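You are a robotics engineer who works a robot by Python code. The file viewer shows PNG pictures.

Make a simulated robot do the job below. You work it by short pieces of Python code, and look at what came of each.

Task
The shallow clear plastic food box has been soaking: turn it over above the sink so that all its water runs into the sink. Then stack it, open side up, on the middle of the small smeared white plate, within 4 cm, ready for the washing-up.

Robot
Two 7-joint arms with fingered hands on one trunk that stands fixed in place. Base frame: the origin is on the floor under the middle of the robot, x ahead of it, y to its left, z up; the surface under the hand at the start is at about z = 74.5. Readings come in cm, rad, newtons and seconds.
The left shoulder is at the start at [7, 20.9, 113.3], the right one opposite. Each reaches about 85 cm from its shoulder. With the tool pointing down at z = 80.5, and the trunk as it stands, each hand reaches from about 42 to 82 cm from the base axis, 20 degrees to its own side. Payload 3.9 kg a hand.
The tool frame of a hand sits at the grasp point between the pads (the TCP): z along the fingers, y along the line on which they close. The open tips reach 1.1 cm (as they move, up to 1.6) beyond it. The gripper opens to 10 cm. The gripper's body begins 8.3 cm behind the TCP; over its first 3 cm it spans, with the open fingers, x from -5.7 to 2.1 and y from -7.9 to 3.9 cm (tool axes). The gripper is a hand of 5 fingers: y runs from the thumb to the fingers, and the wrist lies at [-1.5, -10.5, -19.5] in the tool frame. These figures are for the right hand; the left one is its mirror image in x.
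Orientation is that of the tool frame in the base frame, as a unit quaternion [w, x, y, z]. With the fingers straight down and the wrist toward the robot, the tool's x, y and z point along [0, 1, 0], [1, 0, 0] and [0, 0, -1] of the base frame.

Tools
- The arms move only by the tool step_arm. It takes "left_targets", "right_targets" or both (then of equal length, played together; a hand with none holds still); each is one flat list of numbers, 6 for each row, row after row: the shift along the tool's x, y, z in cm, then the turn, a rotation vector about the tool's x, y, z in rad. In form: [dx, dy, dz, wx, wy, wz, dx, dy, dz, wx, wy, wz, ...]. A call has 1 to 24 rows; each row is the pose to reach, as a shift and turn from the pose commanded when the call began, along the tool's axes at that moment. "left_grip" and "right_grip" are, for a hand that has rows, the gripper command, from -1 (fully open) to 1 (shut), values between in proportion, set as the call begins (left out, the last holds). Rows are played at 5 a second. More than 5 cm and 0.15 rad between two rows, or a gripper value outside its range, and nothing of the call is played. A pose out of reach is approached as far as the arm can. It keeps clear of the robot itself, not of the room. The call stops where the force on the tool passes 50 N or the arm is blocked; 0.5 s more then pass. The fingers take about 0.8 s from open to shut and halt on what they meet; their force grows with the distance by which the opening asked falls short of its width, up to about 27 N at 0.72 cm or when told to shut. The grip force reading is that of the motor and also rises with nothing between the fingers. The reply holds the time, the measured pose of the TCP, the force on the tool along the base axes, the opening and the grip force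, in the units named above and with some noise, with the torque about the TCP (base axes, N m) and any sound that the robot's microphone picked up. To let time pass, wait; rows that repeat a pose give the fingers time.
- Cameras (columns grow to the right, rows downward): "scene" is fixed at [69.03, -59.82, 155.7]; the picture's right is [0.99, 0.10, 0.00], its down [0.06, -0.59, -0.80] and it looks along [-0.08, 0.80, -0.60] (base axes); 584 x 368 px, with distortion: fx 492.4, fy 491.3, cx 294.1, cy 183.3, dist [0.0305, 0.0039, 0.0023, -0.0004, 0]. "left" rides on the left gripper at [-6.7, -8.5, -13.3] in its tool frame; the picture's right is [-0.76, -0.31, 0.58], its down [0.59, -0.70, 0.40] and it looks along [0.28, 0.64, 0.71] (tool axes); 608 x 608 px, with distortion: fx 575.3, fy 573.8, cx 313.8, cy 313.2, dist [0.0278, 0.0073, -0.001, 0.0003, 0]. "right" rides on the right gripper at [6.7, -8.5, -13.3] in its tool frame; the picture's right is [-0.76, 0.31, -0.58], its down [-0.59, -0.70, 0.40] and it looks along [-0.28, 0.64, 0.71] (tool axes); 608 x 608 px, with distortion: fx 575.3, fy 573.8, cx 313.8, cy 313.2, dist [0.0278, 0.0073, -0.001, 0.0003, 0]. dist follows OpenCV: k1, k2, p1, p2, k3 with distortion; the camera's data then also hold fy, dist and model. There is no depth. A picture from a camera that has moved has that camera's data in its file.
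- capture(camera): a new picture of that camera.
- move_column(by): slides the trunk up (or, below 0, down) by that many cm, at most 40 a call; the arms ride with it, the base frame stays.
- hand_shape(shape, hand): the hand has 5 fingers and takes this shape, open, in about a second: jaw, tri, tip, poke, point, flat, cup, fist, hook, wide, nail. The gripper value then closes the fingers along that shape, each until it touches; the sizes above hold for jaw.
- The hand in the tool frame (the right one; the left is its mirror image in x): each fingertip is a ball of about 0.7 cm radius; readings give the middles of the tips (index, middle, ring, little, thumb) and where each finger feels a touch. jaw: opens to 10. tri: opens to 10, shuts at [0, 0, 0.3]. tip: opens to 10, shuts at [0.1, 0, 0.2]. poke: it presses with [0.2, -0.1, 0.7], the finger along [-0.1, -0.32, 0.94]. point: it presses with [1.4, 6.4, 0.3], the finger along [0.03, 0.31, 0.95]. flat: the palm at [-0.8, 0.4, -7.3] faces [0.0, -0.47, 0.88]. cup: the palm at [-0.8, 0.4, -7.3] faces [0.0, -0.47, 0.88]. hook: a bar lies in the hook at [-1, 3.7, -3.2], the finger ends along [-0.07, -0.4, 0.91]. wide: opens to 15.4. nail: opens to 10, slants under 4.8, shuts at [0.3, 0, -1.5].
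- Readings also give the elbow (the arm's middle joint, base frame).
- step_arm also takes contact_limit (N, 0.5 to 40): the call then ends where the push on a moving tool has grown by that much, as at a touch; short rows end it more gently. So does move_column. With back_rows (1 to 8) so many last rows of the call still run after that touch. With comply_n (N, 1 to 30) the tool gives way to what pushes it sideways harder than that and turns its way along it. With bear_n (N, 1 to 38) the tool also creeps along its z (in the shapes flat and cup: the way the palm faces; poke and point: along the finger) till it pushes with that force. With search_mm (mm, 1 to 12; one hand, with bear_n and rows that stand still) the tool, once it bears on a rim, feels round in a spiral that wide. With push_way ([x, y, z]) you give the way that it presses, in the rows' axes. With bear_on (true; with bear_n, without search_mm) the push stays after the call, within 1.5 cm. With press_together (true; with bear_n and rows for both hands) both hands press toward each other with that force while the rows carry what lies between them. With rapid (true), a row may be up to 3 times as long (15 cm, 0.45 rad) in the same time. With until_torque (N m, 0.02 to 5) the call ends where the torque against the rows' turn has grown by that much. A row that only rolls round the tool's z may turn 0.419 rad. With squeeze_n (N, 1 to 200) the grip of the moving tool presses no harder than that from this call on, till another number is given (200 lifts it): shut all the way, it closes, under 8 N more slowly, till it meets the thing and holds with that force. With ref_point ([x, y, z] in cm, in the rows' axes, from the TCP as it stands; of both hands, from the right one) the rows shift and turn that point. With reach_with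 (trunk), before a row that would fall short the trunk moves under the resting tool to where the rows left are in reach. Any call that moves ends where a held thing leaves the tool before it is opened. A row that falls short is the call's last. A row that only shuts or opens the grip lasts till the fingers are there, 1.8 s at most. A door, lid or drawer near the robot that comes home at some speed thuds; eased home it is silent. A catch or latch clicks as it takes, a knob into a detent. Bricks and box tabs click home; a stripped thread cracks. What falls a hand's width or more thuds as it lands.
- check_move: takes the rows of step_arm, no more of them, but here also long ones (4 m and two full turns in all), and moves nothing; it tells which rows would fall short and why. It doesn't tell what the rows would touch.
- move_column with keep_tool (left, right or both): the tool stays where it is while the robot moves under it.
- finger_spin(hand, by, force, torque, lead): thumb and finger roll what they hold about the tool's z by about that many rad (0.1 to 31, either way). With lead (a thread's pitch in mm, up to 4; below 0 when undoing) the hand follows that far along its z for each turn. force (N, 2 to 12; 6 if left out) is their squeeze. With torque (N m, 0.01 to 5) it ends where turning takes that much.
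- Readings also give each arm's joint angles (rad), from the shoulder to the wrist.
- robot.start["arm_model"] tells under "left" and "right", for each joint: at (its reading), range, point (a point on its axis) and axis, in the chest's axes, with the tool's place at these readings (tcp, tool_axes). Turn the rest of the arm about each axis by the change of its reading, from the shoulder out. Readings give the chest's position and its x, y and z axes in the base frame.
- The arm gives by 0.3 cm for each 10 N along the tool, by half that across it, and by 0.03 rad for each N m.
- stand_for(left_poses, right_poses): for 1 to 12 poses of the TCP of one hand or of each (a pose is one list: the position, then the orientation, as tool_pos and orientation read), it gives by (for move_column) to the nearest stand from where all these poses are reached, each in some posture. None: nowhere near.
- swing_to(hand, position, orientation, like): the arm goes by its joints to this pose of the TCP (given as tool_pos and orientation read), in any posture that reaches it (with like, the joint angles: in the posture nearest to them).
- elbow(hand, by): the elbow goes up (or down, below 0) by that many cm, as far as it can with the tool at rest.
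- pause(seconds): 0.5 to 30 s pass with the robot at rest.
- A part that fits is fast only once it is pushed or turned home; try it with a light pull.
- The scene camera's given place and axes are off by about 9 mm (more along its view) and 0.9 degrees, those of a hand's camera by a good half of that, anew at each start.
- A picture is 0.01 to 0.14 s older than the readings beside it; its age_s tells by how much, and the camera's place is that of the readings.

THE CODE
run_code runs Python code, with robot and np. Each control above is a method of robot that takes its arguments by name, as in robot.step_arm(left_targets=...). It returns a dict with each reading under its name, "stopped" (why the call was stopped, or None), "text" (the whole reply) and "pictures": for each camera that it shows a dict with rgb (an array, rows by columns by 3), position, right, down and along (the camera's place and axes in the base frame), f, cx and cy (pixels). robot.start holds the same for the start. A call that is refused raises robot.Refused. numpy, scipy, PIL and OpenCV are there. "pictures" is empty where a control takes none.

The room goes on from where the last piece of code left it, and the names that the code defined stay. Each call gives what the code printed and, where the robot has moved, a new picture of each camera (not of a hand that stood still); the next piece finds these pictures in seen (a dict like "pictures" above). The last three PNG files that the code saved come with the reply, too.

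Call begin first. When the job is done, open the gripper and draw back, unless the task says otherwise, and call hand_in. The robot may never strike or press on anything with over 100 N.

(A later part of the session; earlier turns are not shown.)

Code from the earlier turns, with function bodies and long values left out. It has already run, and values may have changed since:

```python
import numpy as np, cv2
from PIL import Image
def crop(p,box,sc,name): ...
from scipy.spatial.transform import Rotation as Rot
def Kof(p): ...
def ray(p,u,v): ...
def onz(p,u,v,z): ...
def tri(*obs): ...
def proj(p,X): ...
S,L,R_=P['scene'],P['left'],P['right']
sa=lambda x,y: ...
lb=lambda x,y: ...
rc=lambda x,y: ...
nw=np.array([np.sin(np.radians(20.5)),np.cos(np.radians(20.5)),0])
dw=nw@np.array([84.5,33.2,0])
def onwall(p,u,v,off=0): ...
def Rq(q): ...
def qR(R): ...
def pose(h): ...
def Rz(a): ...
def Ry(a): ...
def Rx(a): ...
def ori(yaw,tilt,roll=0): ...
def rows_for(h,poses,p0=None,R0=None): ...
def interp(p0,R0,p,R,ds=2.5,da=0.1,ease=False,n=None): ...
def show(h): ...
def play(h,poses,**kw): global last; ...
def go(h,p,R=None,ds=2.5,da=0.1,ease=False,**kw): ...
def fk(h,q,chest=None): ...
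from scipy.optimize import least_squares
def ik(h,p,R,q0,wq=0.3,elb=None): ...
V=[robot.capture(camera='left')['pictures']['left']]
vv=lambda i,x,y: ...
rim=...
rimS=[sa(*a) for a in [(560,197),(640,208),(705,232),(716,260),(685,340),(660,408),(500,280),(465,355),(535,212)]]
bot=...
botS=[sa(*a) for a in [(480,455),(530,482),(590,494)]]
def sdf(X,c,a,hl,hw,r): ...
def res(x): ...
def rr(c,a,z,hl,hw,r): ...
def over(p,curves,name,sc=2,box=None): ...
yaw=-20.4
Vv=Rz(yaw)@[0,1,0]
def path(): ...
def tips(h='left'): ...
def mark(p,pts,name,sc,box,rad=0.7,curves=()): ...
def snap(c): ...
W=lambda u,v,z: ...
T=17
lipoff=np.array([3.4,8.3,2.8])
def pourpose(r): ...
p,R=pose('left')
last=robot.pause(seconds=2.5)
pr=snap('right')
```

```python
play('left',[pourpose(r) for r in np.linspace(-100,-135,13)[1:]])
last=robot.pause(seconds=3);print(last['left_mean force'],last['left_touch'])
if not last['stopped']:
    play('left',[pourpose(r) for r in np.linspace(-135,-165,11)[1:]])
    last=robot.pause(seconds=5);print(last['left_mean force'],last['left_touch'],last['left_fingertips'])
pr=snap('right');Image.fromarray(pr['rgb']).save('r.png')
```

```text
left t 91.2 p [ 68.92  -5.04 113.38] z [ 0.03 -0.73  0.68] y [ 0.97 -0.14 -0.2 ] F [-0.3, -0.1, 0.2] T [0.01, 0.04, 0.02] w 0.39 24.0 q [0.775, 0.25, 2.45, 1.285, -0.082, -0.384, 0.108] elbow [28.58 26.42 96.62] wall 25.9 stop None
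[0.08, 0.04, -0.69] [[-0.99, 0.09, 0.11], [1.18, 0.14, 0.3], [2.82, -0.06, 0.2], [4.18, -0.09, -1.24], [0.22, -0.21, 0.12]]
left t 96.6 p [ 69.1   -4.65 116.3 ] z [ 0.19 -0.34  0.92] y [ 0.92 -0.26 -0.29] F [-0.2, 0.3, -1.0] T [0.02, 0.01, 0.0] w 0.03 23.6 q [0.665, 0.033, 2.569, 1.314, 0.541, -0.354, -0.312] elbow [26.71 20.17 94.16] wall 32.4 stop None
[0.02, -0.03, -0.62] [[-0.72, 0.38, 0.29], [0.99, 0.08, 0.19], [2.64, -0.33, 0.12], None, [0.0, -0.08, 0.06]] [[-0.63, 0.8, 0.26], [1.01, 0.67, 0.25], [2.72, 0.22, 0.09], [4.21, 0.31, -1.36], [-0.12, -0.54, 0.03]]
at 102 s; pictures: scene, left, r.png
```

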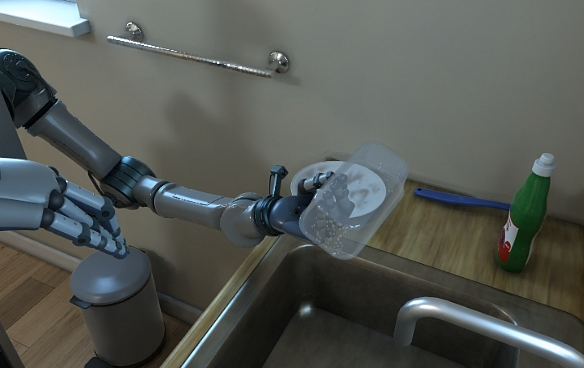

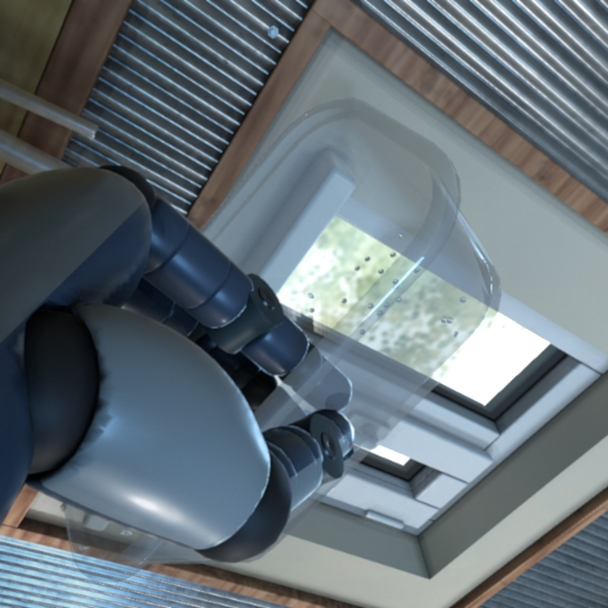

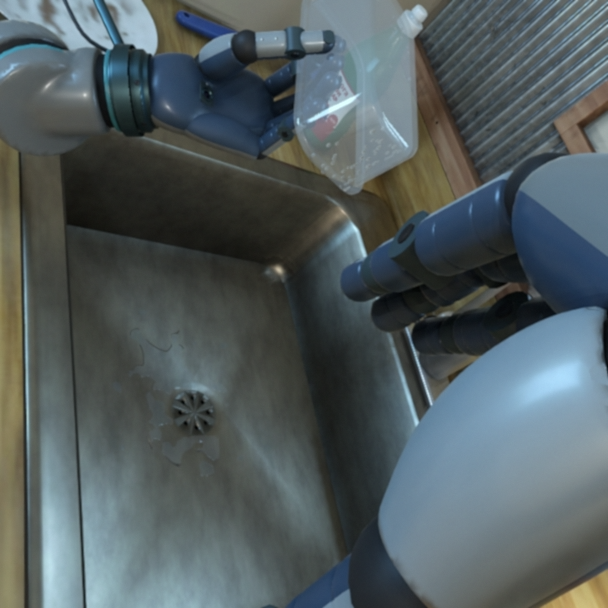

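```python
def backpose(r):
    p,R=pourpose(r); k=np.interp(-r,[0,90],[1,0])
    p=p+k*10*Vv; p[2]=max(p[2],103.5); return p,R
play('left',[backpose(r) for r in np.linspace(-165,-80,21)[1:]])
if not last['stopped']: play('left',[backpose(r) for r in np.linspace(-80,8,23)[1:]])
last=robot.pause(seconds=2);print(last['left_mean force'],last['left_touch'],last['left_fingertips'])
pl,ps,pr=snap('left'),snap('scene'),snap('right')
crop(pl,(50,50,560,608),2,'a.png');crop(ps,(280,180,430,330),6,'b.png');crop(pr,(130,60,380,300),4,'c.png')
```

```text
left t 106.1 p [ 67.81  -8.29 106.68] z [-0.05 -0.99 -0.16] y [ 1.   -0.06  0.06] F [0.0, -1.2, -0.4] T [0.0, 0.0, 0.01] w 0.18 24.3 q [1.45, 0.555, 1.536, 1.342, 0.089, -0.209, -0.227] elbow [ 33.03  33.73 111.69] wall 17.5 stop None
left t 111.9 p [ 69.59  -3.22 103.54] z [ 0.32  0.02 -0.95] y [ 0.88 -0.37  0.29] F [0.0, 0.6, -0.8] T [0.0, 0.06, 0.0] w 0.27 23.6 q [2.3, 0.054, 0.637, 1.41, -1.545, -0.471, 1.293] elbow [ 29.97  20.79 132.69] wall 30.7 stop None
[0.07, 0.19, -0.91] [[-0.72, 0.56, 0.38], [1.05, 0.07, 0.09], [2.52, -0.45, -0.19], None, [-0.13, 0.11, 0.08]] [[-0.64, 0.95, 0.34], [1.06, 0.5, 0.19], [2.58, 0.08, -0.1], [4.21, 0.31, -1.36], [-0.21, -0.34, 0.03]]
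at 114 s; pictures: scene, left, a.png, b.png, c.png
```

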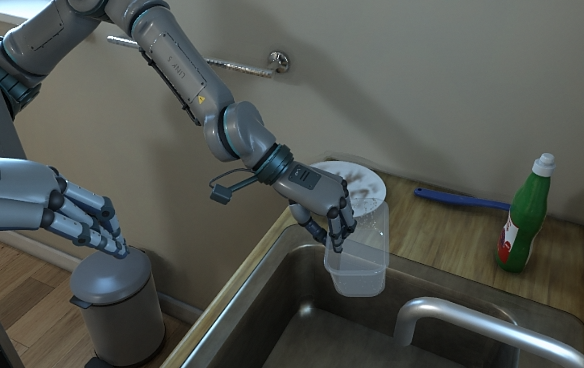

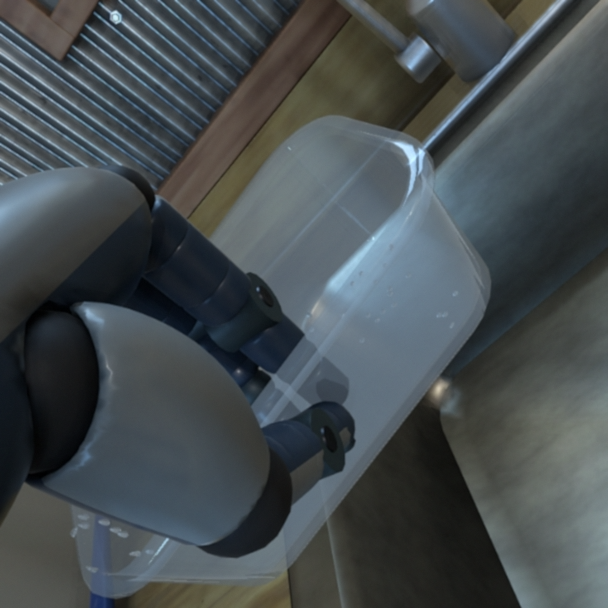

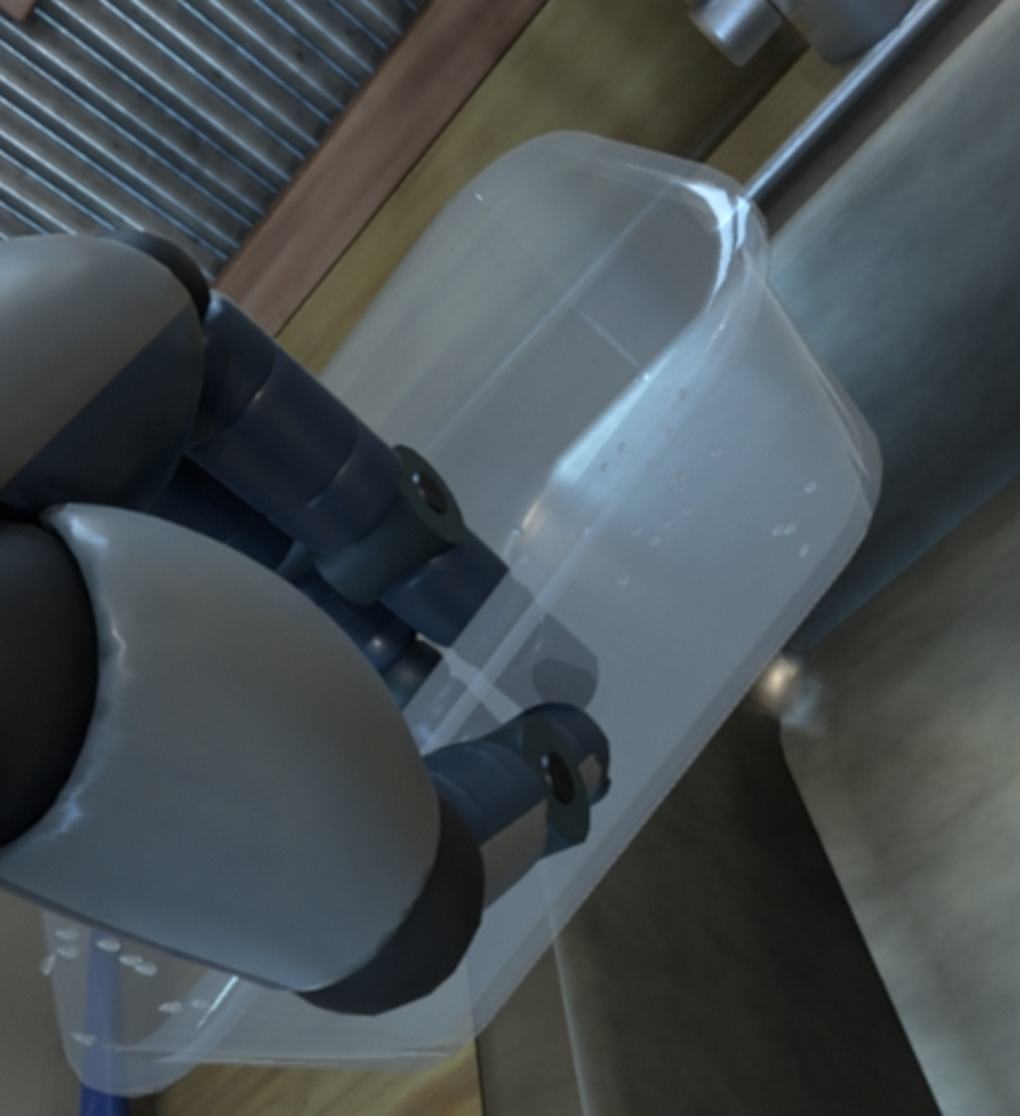

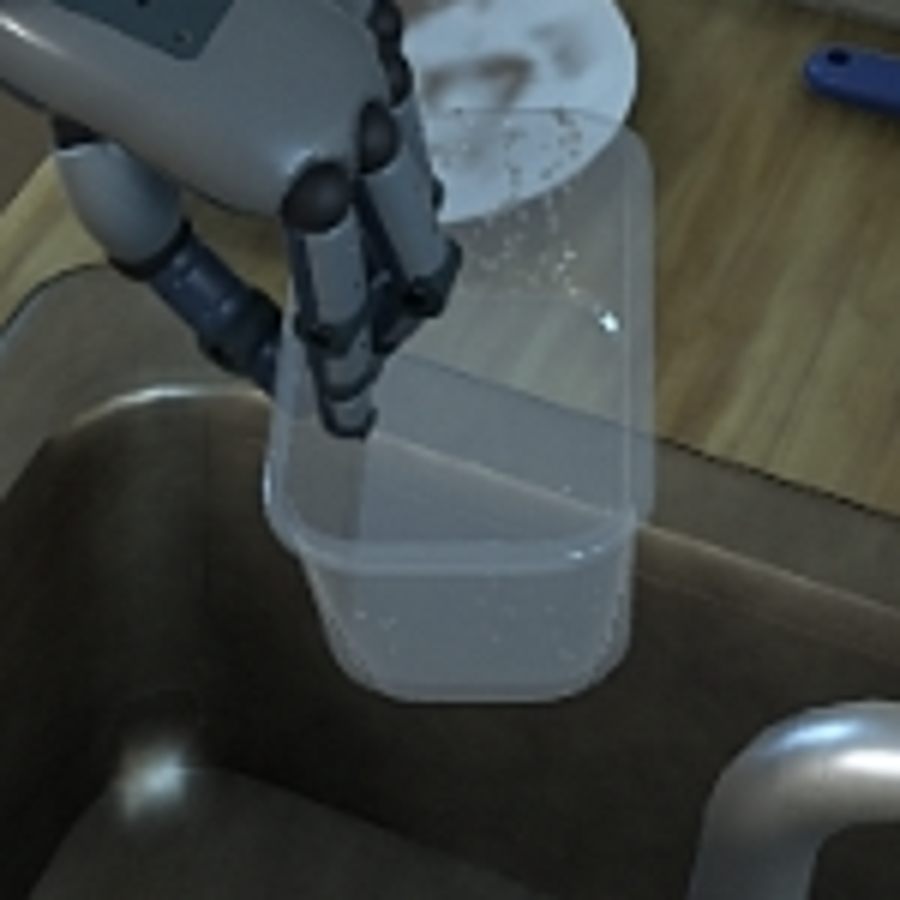

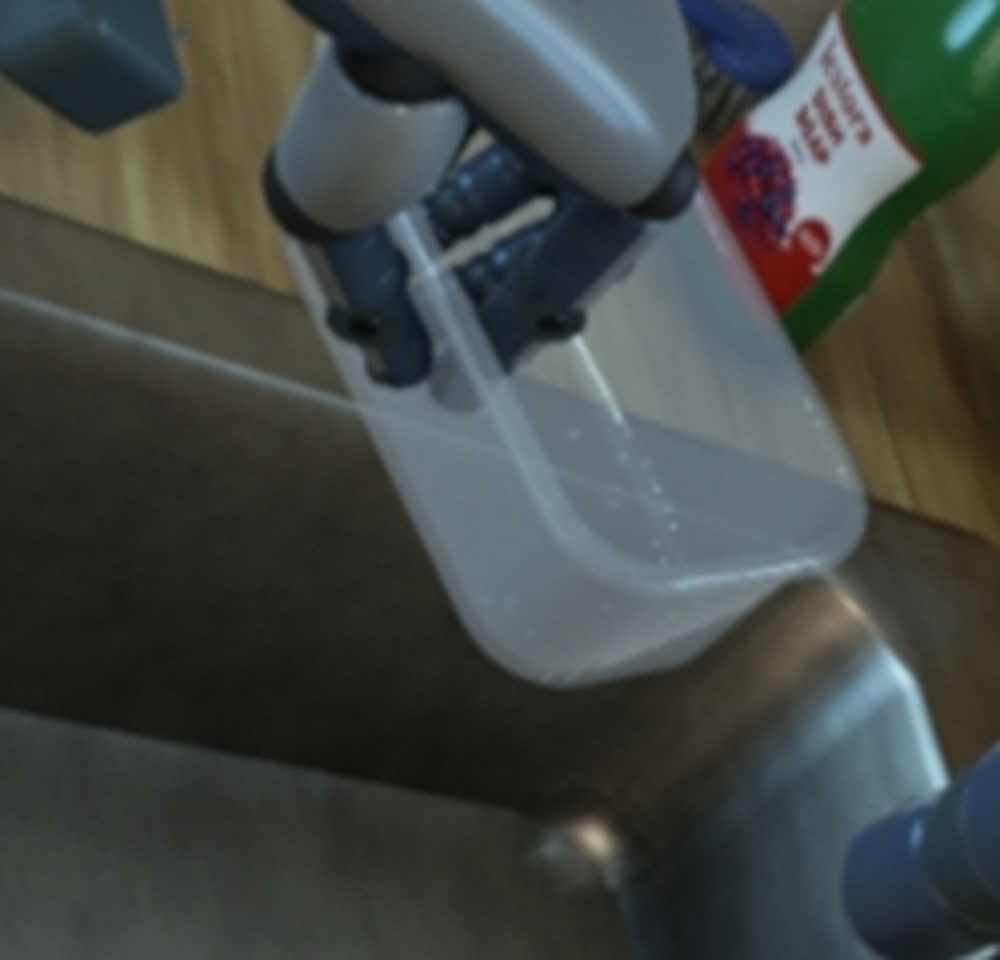

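```python
def pdist(poly,pt):
    a=poly;b=np.roll(poly,-1,0);d=b-a;t=np.clip(((pt-a)*d).sum(1)/((d*d).sum(1)+1e-9),0,1)
    dist=np.linalg.norm(a+d*t[:,None]-pt,axis=1).min()
    return dist*(-1 if cv2.pointPolygonTest(poly.astype(np.float32),(float(pt[0]),float(pt[1])),False)>0 else 1)
def model(sh):
    hl,hw,r,H,bl,bw,br=sh;z=np.zeros(2)
    return np.vstack([rr(z,0,H,hl,hw,r),rr(z,0,H-.5,hl,hw,r)]),np.vstack([rr(z,0,0.5,bl,bw,br),rr(z,0,0,bl-.4,bw-.4,br-.4)])
def sil(p,X,off):
    u=proj(p,X)+off; return u[cv2.convexHull(u.astype(np.float32),returnPoints=False)[:,0]]
def resid(p,pts,X,off=(0,0),w=1):
    s=sil(p,X,np.array(off));d=(X.mean(0)-p['position'])@p['along']
    return [w*pdist(s,np.array(a))*d/p['f'] for a in pts]
cp=lambda o,s,l:[(o[0]+(x+.5)/s-.5,o[1]+(y+.5)/s-.5) for x,y in l]
Lr=cp((50,50),2,[(330,365),(400,265),(470,182),(520,145),(570,130),(640,145),(700,165),(750,200),(45,920),(65,1050),(100,1090),(140,1095)])
Lb=cp((50,50),2,[(881,490),(860,545),(750,685),(620,850),(490,1025),(430,1068)])
Sr=cp((280,180),6,[(470,107),(570,107),(630,128),(652,180),(655,350),(653,500),(266,490),(280,380),(400,572),(560,570)])
Sb=cp((280,180),6,[(400,700),(540,702),(610,675),(345,665)])
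Rr=cp((130,60),4,[(710,190),(790,335),(862,490),(860,545)])
Rb=cp((130,60),4,[(300,290),(380,450),(470,625),(560,687),(680,665)])
obs=[(pl,Lr,Lb,(0,0),1),(ps,Sr,Sb,(-1.8,5),.7),(pr,Rr,Rb,(1,-5),.5)]
def grp(l):
    d={}
    for p,u,v in l: d.setdefault(id(p),(p,[]))[1].append((u,v))
    return list(d.values())
def tf(X,c,R): return X@R.T+c
def res2(x):
    mr,mb=model(x[10:17]);c=x[:3];R=Rot.from_rotvec(x[3:6]).as_matrix();r=[]
    for p,a,b,off,w in obs: r+=resid(p,a,tf(mr,c,R),off,w)+resid(p,b,tf(mb,c,R),off,w)
    c=x[6:9];R=Rz(np.degrees(x[9]))
    for p,a in grp(rim): r+=resid(p,a,tf(mr,c,R))
    for p,a in grp(bot): r+=resid(p,a,tf(mb,c,R))
    r+=resid(S,[o[1:] for o in rimS],tf(mr,c,R),(-1.8,5),.7)+resid(S,[o[1:] for o in botS],tf(mb,c,R),(-1.8,5),.7)
    return r
p,R=pose('left')
f=least_squares(res2,[*(p+[4,0,-3.5]),0,0,-.1,87.1,15.9,90.5,-.356,8.1,4.5,2.4,6.4,7,3.6,2],diff_step=1e-4,loss='soft_l1',f_scale=.15)
x=f.x;print(x.round(2),np.abs(f.fun).max(),np.std(f.fun))
cb=x[:3];Rb_=Rot.from_rotvec(x[3:6]).as_matrix();SH=x[10:17];print(Rb_.round(3),Rot.from_matrix(Rb_).as_euler('ZYX',degrees=True))
cin=R.T@(cb-p);Rin=R.T@Rb_
mr,mb=model(SH);cs=[tf(mr[:32],cb,Rb_),tf(mr[32:],cb,Rb_),tf(mb[:32],cb,Rb_)]
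mark(pl,[],'a.png',2,(50,50,560,608),curves=cs);mark(ps,[],'b.png',6,(280,180,430,330),curves=cs)
```

```text
[ 7.4110e+01 -3.7100e+00  1.0049e+02  2.0000e-02 -1.9000e-01 -4.0000e-02
  8.7070e+01  1.5890e+01  9.1270e+01 -3.6000e-01  8.0500e+00  4.4900e+00
  2.4700e+00  5.8400e+00  7.7900e+00  3.8800e+00  3.0600e+00] 0.18273848636439963 0.06516305737196883
[[ 0.981  0.038 -0.189]
 [-0.042  0.999 -0.018]
 [ 0.188  0.026  0.982]] [ -2.47517443 -10.81616652   1.50744814]
at 114 s; pictures: a.png, b.png
```

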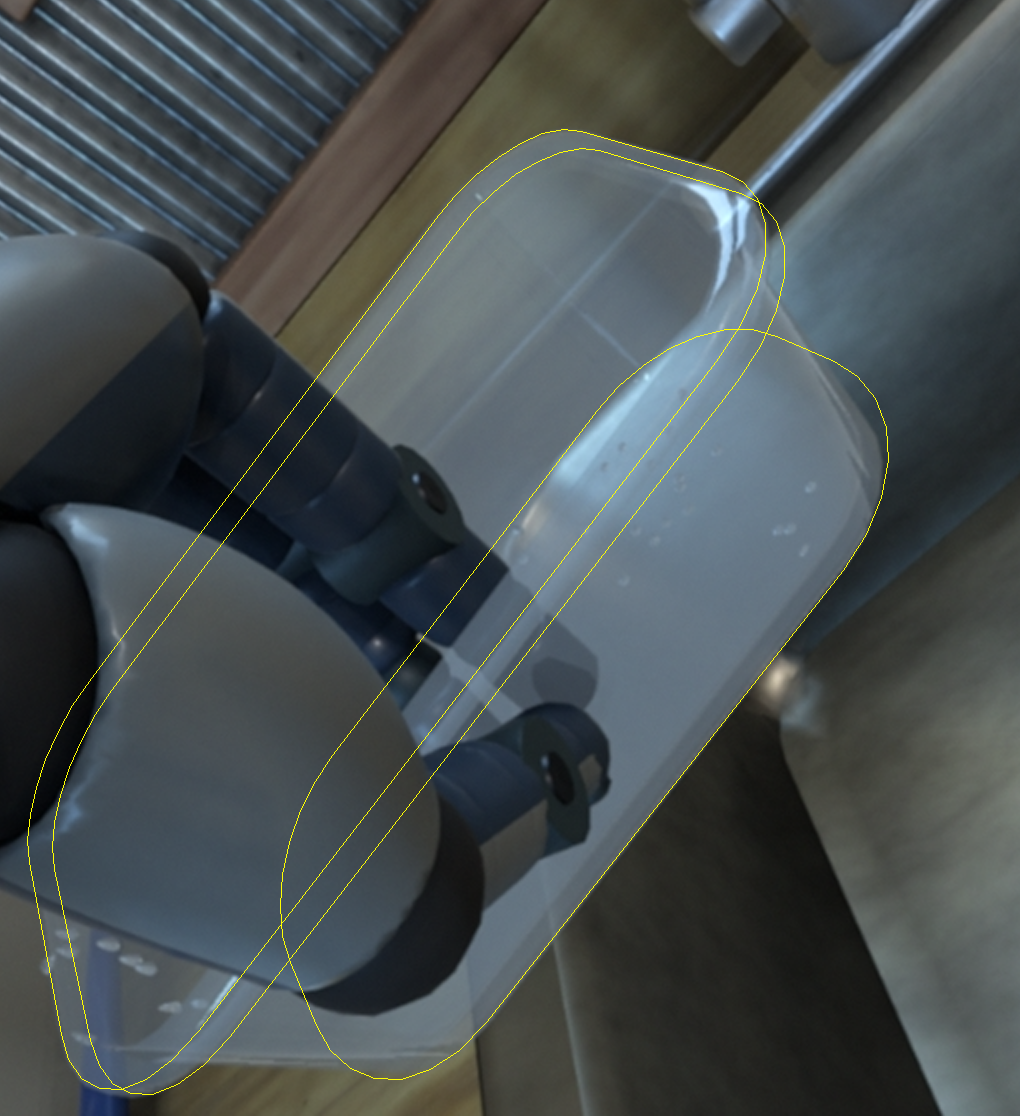

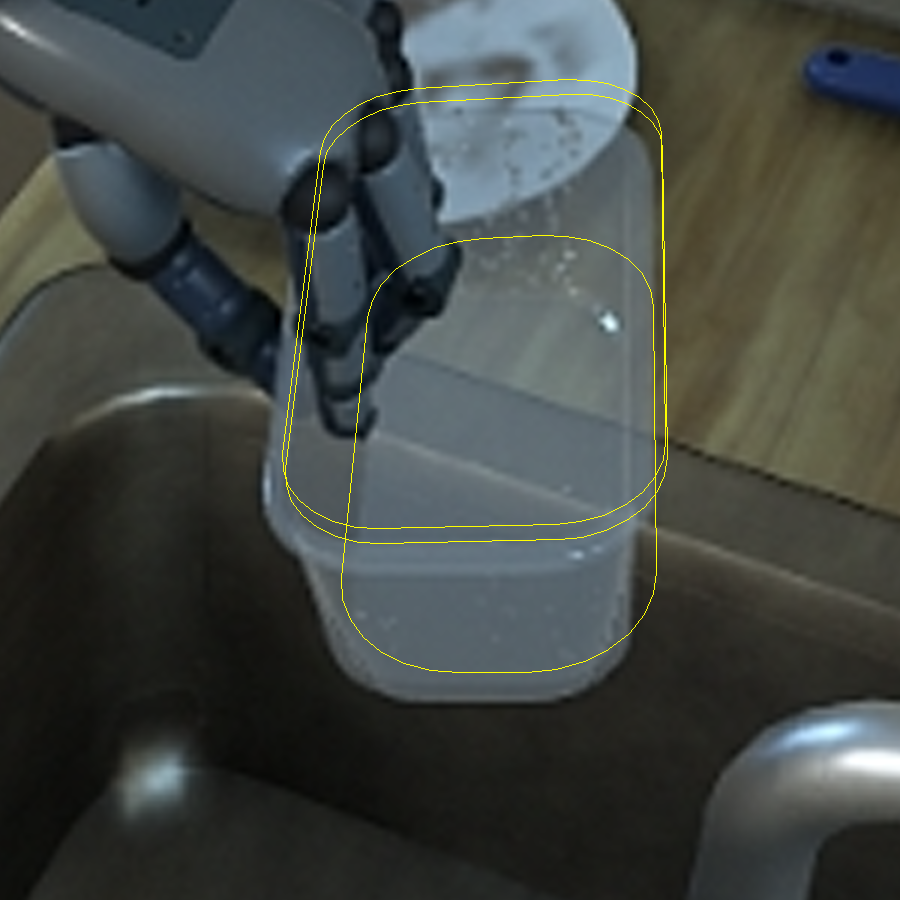

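```python
pobs=[lb(540,572),lb(737,770),lb(330,1215),lb(125,980),lb(640,1020),lb(300,680),(V[0],385,442),(V[0],290,490),(V[0],490,495),(V[0],535,600),(V[2],478,534),(V[2],365,575),(V[2],600,577)]
pobs+=[(S,u+1.8,v-5) for _,u,v in [sa(43,235),sa(425,245),sa(230,124),sa(240,353)]]
f=least_squares(lambda x:[np.linalg.norm(onz(*o,x[3])[:2]-x[:2])-x[2] for o in pobs],[70,25,10,92.5]);print(f.x,f.fun.round(2));PL=f.x
def handfor(c,ybox):
    Rh=Rz(ybox)@Rin.T; return np.array(c)-Rh@cin,Rh
pt,Rt=handfor([PL[0],PL[1],98],4)
p,R=pose('left');way=interp(p,R,pt,Rt,n=21,ease=True)
print(pt,Rt.round(2));print(robot.check_move(left_targets=rows_for('left',way))['text'])
for i in range(0,21,7):
    play('left',way[i:i+7])
    if last['stopped'] or dw-nw@np.array(last['left_elbow'])<14: break
```

```text
[69.89577556 24.75010094 10.01597534 93.31647131] [-0.04  0.06 -0.07 -0.24  0.   -0.19  0.04  0.05 -0.06 -0.28  0.18 -0.02
  0.1   0.12  0.02  0.26  0.08]
[ 65.98272418  24.86300748 101.8088749 ] [[ 0.26  0.96  0.13]
 [ 0.96 -0.27  0.02]
 [ 0.05  0.12 -0.99]]
every row is in reach
left fingertips at the last pose, as now bent (base frame): [[66.7, 23.9, 101.6], [66.7, 25.7, 101.7], [66.6, 27.3, 102.1], [67.2, 28.7, 103.4], [65.6, 24.7, 101.8]]
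left t 115.8 p [ 68.72   3.69 102.92] z [ 0.27  0.02 -0.96] y [ 0.91 -0.34  0.25] F [0.2, 0.2, -1.2] T [0.01, 0.01, 0.0] w 0.31 23.7 q [2.354, 0.216, 0.585, 1.534, -1.52, -0.435, 1.194] elbow [ 28.75  25.35 133.39] wall 26.9 stop None
left t 117.7 p [ 66.68  17.94 102.29] z [ 0.17  0.02 -0.98] y [ 0.94 -0.3   0.16] F [-0.5, 0.4, -0.4] T [-0.02, 0.05, -0.02] w 0.31 23.9 q [2.407, 0.611, 0.545, 1.644, -1.307, -0.497, 0.749] elbow [ 25.19  36.08 131.48] wall 18.1 stop None
left t 119.5 p [ 66.22  24.78 101.91] z [ 0.14  0.02 -0.99] y [ 0.96 -0.26  0.13] F [-0.3, 0.1, -0.9] T [0.0, 0.03, -0.01] w 0.31 23.8 q [2.395, 0.787, 0.562, 1.611, -1.196, -0.59, 0.538] elbow [ 23.22  40.21 129.41] wall 14.9 stop None
at 119 s; pictures: scene, left
```

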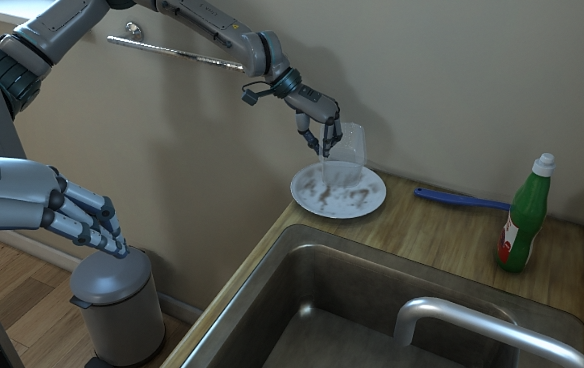

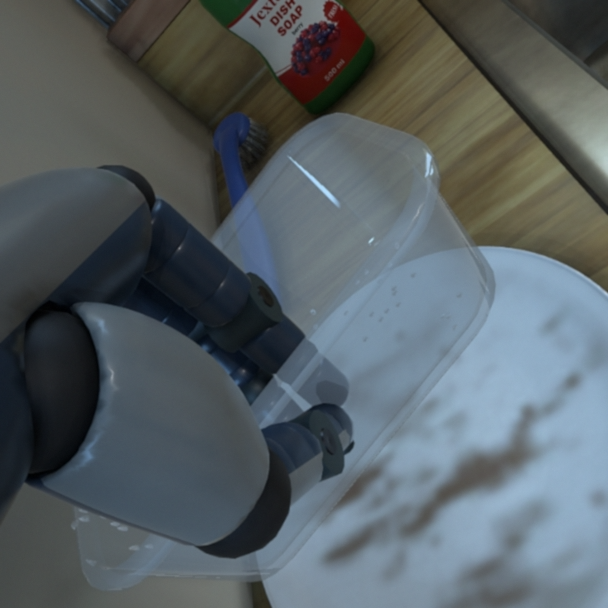

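```python
go('left',pt+[0,0,-3.5],Rt,ds=1)
go('left',pt+[0,0,-7.6],Rt,ds=0.25,contact_limit=2)
last=robot.pause(seconds=1.5);print(last['left_mean force'],last['left_torque'],last['left_tool_pos'],last['left_touch'])
pl,ps,pr=snap('left'),snap('scene'),snap('right')
p,R=pose('left');cb=p+R@cin;Rb_=R@Rin;print(cb,Rb_[:,2])
cs=[tf(mr[:32],cb,Rb_),tf(mb[:32],cb,Rb_)]
mark(pl,[],'a.png',2,(50,50,608,608),curves=cs);mark(ps,[],'b.png',7,(275,100,405,230))
```

```text
left t 120.7 p [65.85 24.88 98.3 ] z [ 0.13  0.02 -0.99] y [ 0.96 -0.27  0.12] F [0.3, -0.4, -1.5] T [-0.03, 0.04, 0.01] w 0.31 23.8 q [2.36, 0.77, 0.508, 1.63, -1.276, -0.494, 0.578] elbow [ 23.76  39.83 128.63] wall 15.1 stop None
t: 123.8
left_tool_pos: [65.99, 24.82, 95.81]
left_orientation: [0.032, 0.794, 0.605, 0.056]
left_contact_force: [0.2, 0.2, -0.2]
left_torque: [-0.03, 0.0, 0.01]
left_grip_width: 0.31
left_grip_force: 23.8
left_shape: jaw
left_fingertips: [[-0.64, 0.95, 0.34], [1.11, 0.61, 0.26], [2.69, -0.03, -0.13], [4.21, 0.31, -1.36], [-0.07, -0.45, 0.09]]
left_touch: [[-0.7, 0.65, 0.19], [0.95, 0.13, 0.19], [2.66, -0.41, -0.2], -, [-0.03, 0.12, 0.12]]
left_joint angles: [2.321, 0.738, 0.469, 1.625, -1.344, -0.414, 0.62]
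left_elbow: [25.3, 39.28, 128.53]
right_tool_pos: [44.04, -28.61, 122.93]
right_orientation: [0.022, 0.462, 0.886, 0.04]
right_contact_force: [0.9, 0.4, 0.6]
right_torque: [-0.02, 0.01, 0.0]
right_grip_width: 9.99
right_grip_force: 0.0
right_shape: jaw
right_fingertips: [[0.59, 5.66, -0.08], [-1.14, 5.7, 0.34], [-2.7, 5.76, 0.09], [-4.26, 5.33, -2.07], [-0.02, -5.81, 0.3]]
right_joint angles: [2.649, 1.431, 1.227, 1.894, -0.585, -1.765, 0.513]
right_elbow: [11.32, -49.01, 120.56]
left joints allow a turn about the tool's z of: [0.0, 0.0]
trunk travel left (down, up): [-79.3, 4.7]
chest position: [0.05, 0.05, 115.17]
chest axes: [[1.0, 0.0, -0.0001], [0.0, 1.0, -0.0001], [0.0001, 0.0001, 1.0]]
stopped in row 13 (left hand): the force on the tool changed by as much as was asked; the commanded pose now lies on the row's line, as far along as the tool got
left t 123.8 p [65.99 24.82 95.81] z [ 0.13  0.02 -0.99] y [ 0.96 -0.27  0.12] F [0.2, 0.2, -0.2] T [-0.03, 0.0, 0.01] w 0.31 23.8 q [2.321, 0.738, 0.469, 1.625, -1.344, -0.414, 0.62] elbow [ 25.3   39.28 128.53] wall 15.0 stop stopped in row 13 (left hand): the force on the tool changed by as much as was asked; the commanded pose now lies on the row's line, as far along as the tool got
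[-0.14, 0.09, -0.07] [0.0, 0.01, 0.0] [66.02, 24.81, 95.79] [[-0.55, 0.6, 0.16], [1.06, 0.08, 0.18], [2.68, -0.44, -0.29], None, [0.11, 0.0, 0.04]]
[69.91979345 24.705091   91.96732395] [ 0.00349287 -0.00145214  0.99999285]
at 125 s; pictures: scene, left, a.png, b.png
```

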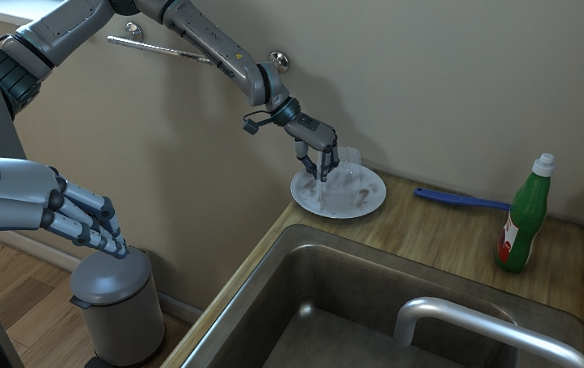

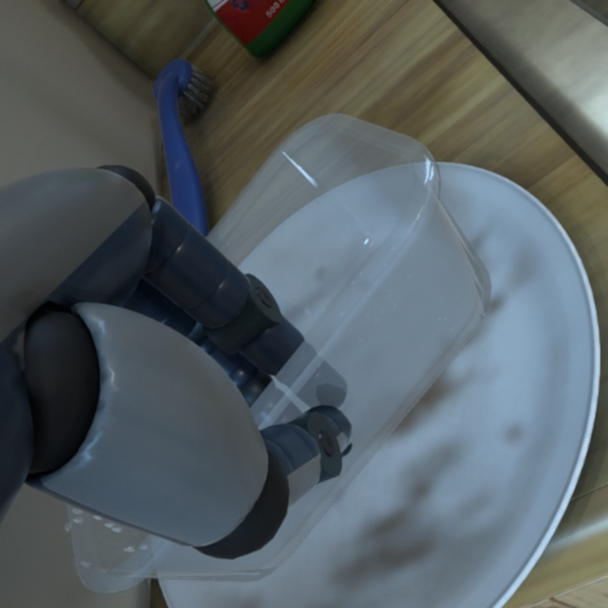

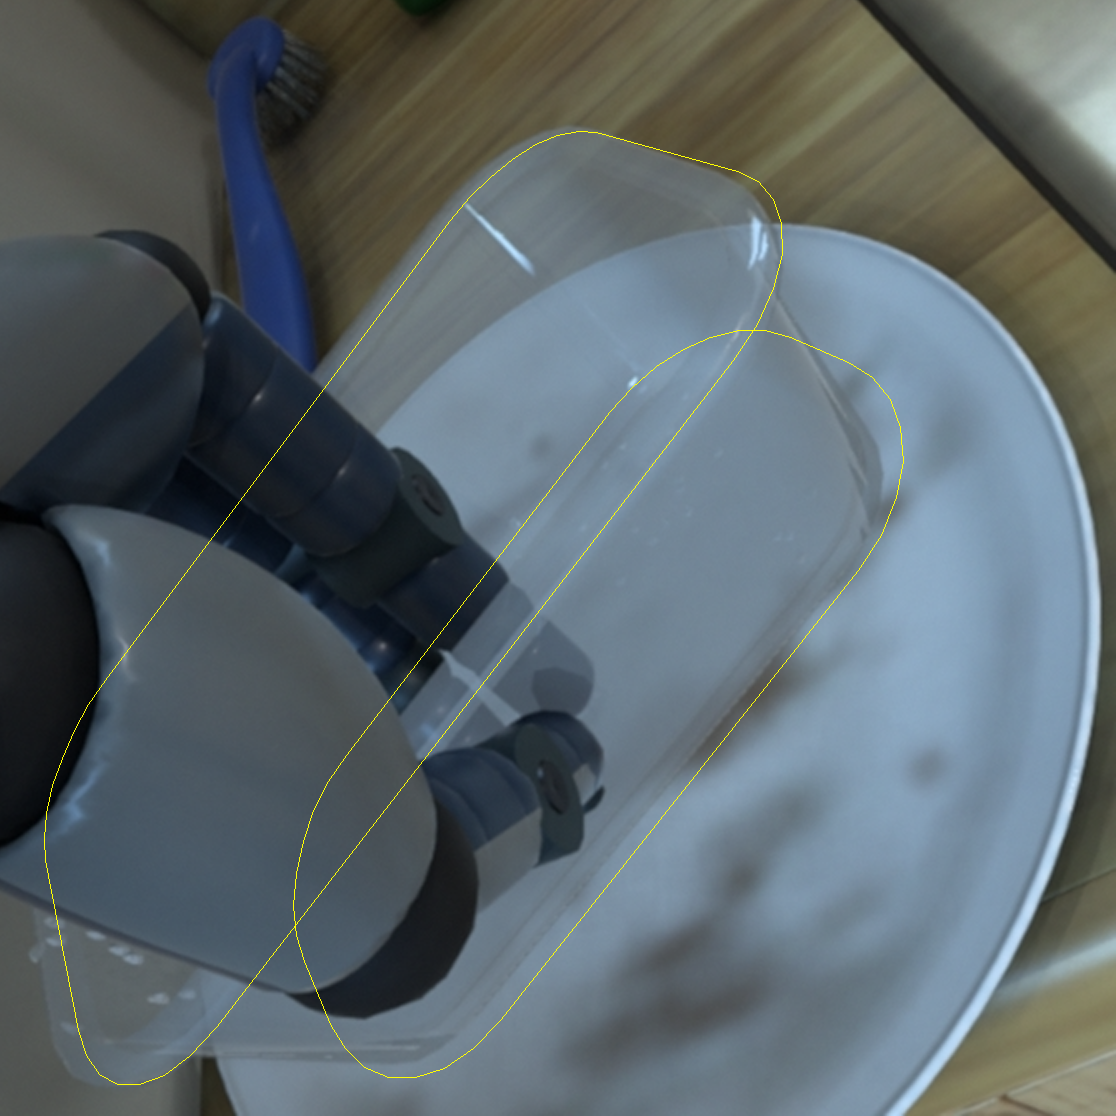

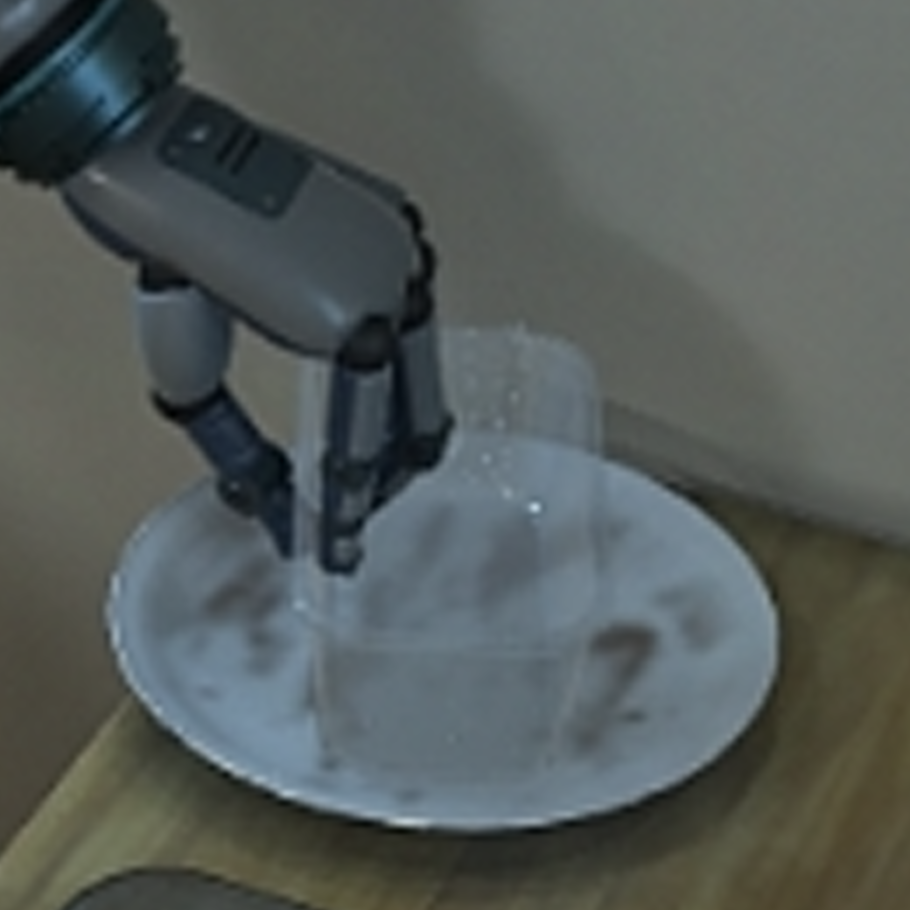

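```python
for g in (0.8,0.55,0.25):
    last=robot.step_arm(left_targets=[0]*18,left_grip=g);print(last['left_grip_width'],last['left_grip_force'],last['left_fingertips'],last.get('left_touch'),last['left_mean force'])
ps=snap('scene');mark(ps,[],'a.png',7,(275,100,405,230))
if not last.get('left_touch') or all(t is None for t in last['left_touch']):
    p,R=pose('left');go('left',p+[0,-0.3,8],R,ds=0.8,contact_limit=3)
ps=snap('scene');mark(ps,[],'b.png',7,(275,100,405,230))
```

```text
0.93 0.0 [[-0.56, 1.22, 0.27], [1.11, 0.92, 0.3], [2.72, 0.46, -0.21], [4.21, 0.63, -1.22], [-0.07, -0.69, 0.1]] None [0.13, -0.15, 0.0]
2.0 0.0 [[-0.59, 1.77, 0.41], [1.03, 1.78, 0.37], [2.87, 1.96, 0.11], [4.29, 1.98, -1.16], [-0.06, -1.95, 0.32]] None [0.32, 0.27, 0.25]
3.62 0.1 [[-0.56, 2.6, 0.37], [1.1, 2.67, 0.38], [2.78, 2.53, 0.12], [4.31, 2.72, -1.17], [-0.04, -2.66, 0.28]] None [-0.08, -0.04, -0.05]
left t 132.6 p [ 66.01  24.56 103.69] z [ 0.13  0.02 -0.99] y [ 0.96 -0.26  0.12] F [0.3, 0.0, 0.1] T [0.01, -0.02, 0.01] w 3.62 0.0 q [2.424, 0.785, 0.572, 1.604, -1.134, -0.637, 0.517] elbow [ 22.94  40.29 129.77] wall 14.9 stop None
at 133 s; pictures: scene, left, a.png, b.png
```

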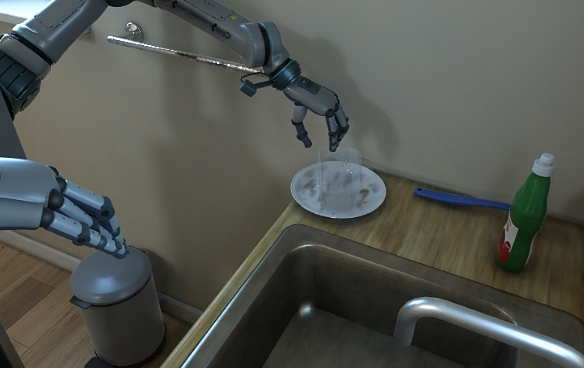

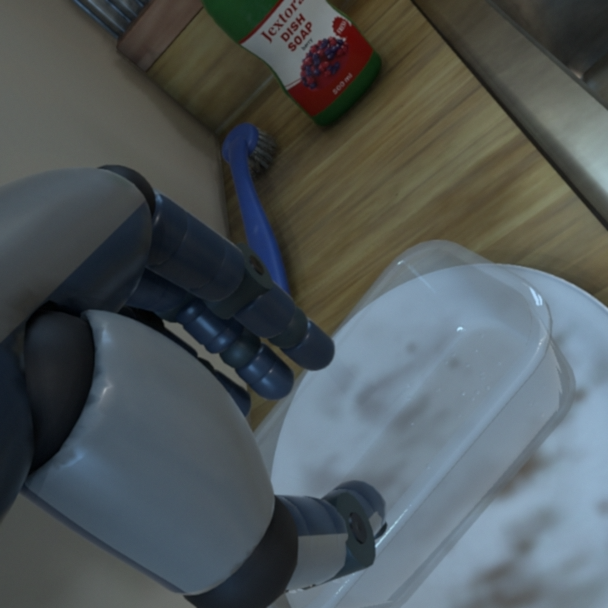

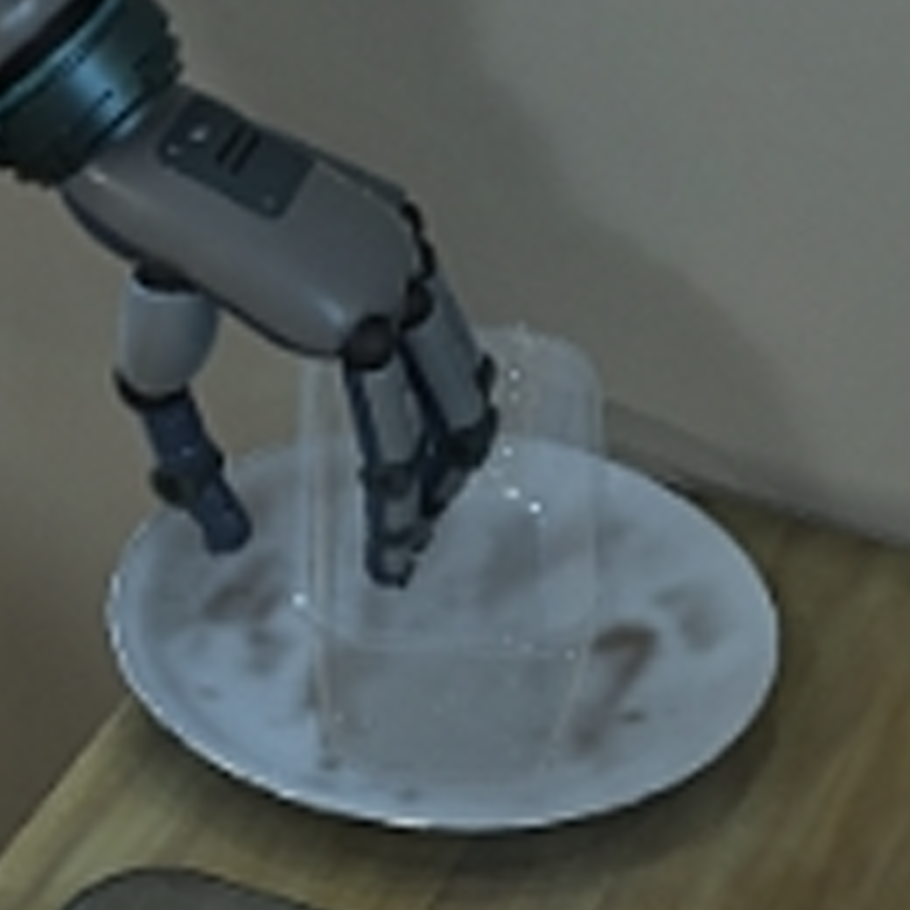

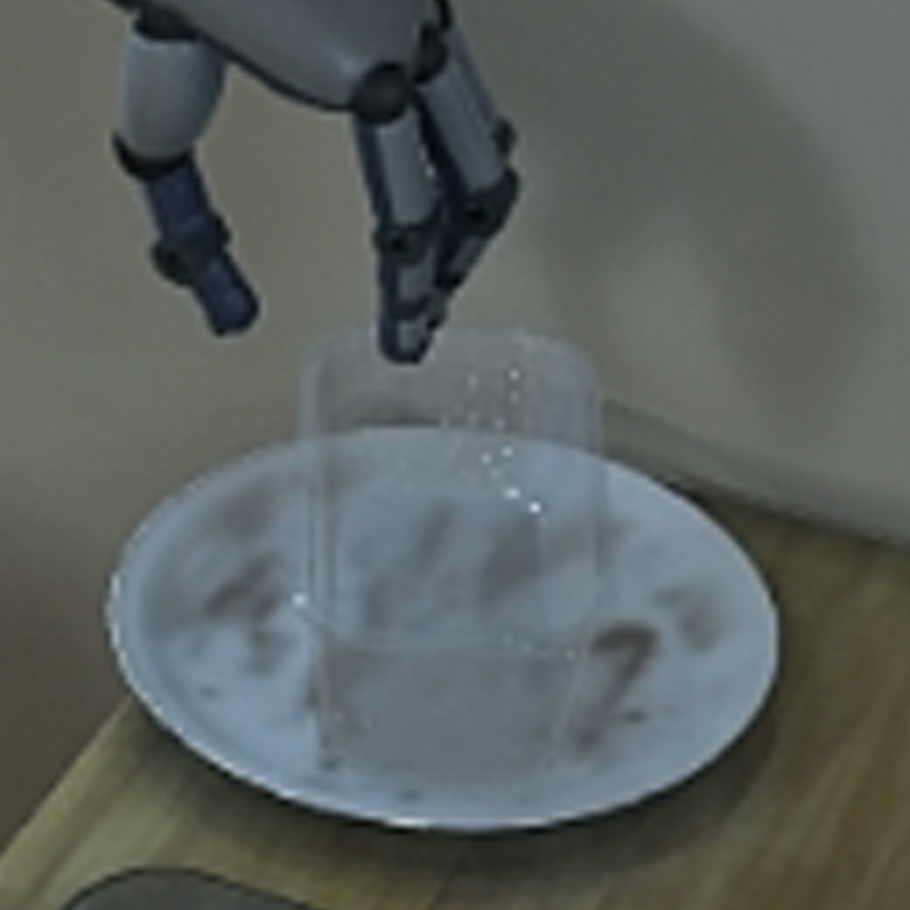

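```python
go('left',[62,19,112],ori(-8,4),ds=2.5)
go('left',[51,13,116],ori(8,-8),ds=2.5,left_grip=-1)
last=robot.pause(seconds=2)
pl,ps,pr=snap('left'),snap('scene'),snap('right')
t=np.linspace(0,2*np.pi,60);circ=np.c_[PL[0]+PL[2]*np.cos(t),PL[1]+PL[2]*np.sin(t),0*t+PL[3]]
mark(pl,[],'a.png',2,(150,50,608,550),curves=[circ,tf(mr[:32],cb,Rb_)]);mark(ps,[],'b.png',4,(280,130,584,368))
print('offset from plate centre',np.linalg.norm(cb[:2]-PL[:2]))
```

```text
left t 134.1 p [ 61.89  19.   111.95] z [ 0.07 -0.01 -1.  ] y [ 0.99 -0.15  0.07] F [-1.0, -0.1, -0.3] T [-0.01, -0.02, 0.0] w 3.62 0.0 q [2.658, 0.651, 0.557, 1.689, -0.942, -0.845, 0.789] elbow [ 20.55  37.23 135.3 ] wall 18.6 stop None
left t 135.8 p [ 50.97  13.06 116.07] z [-0.13 -0.02 -0.99] y [ 0.98  0.14 -0.13] F [-0.4, -0.3, 0.1] T [-0.04, 0.02, -0.05] w 9.93 0.1 q [2.866, 0.531, 0.649, 1.843, -0.649, -1.299, 1.34] elbow [ 16.08  33.87 139.27] wall 23.3 stop None
offset from plate centre 0.05101718954713202
at 138 s; pictures: scene, left, a.png, b.png
```

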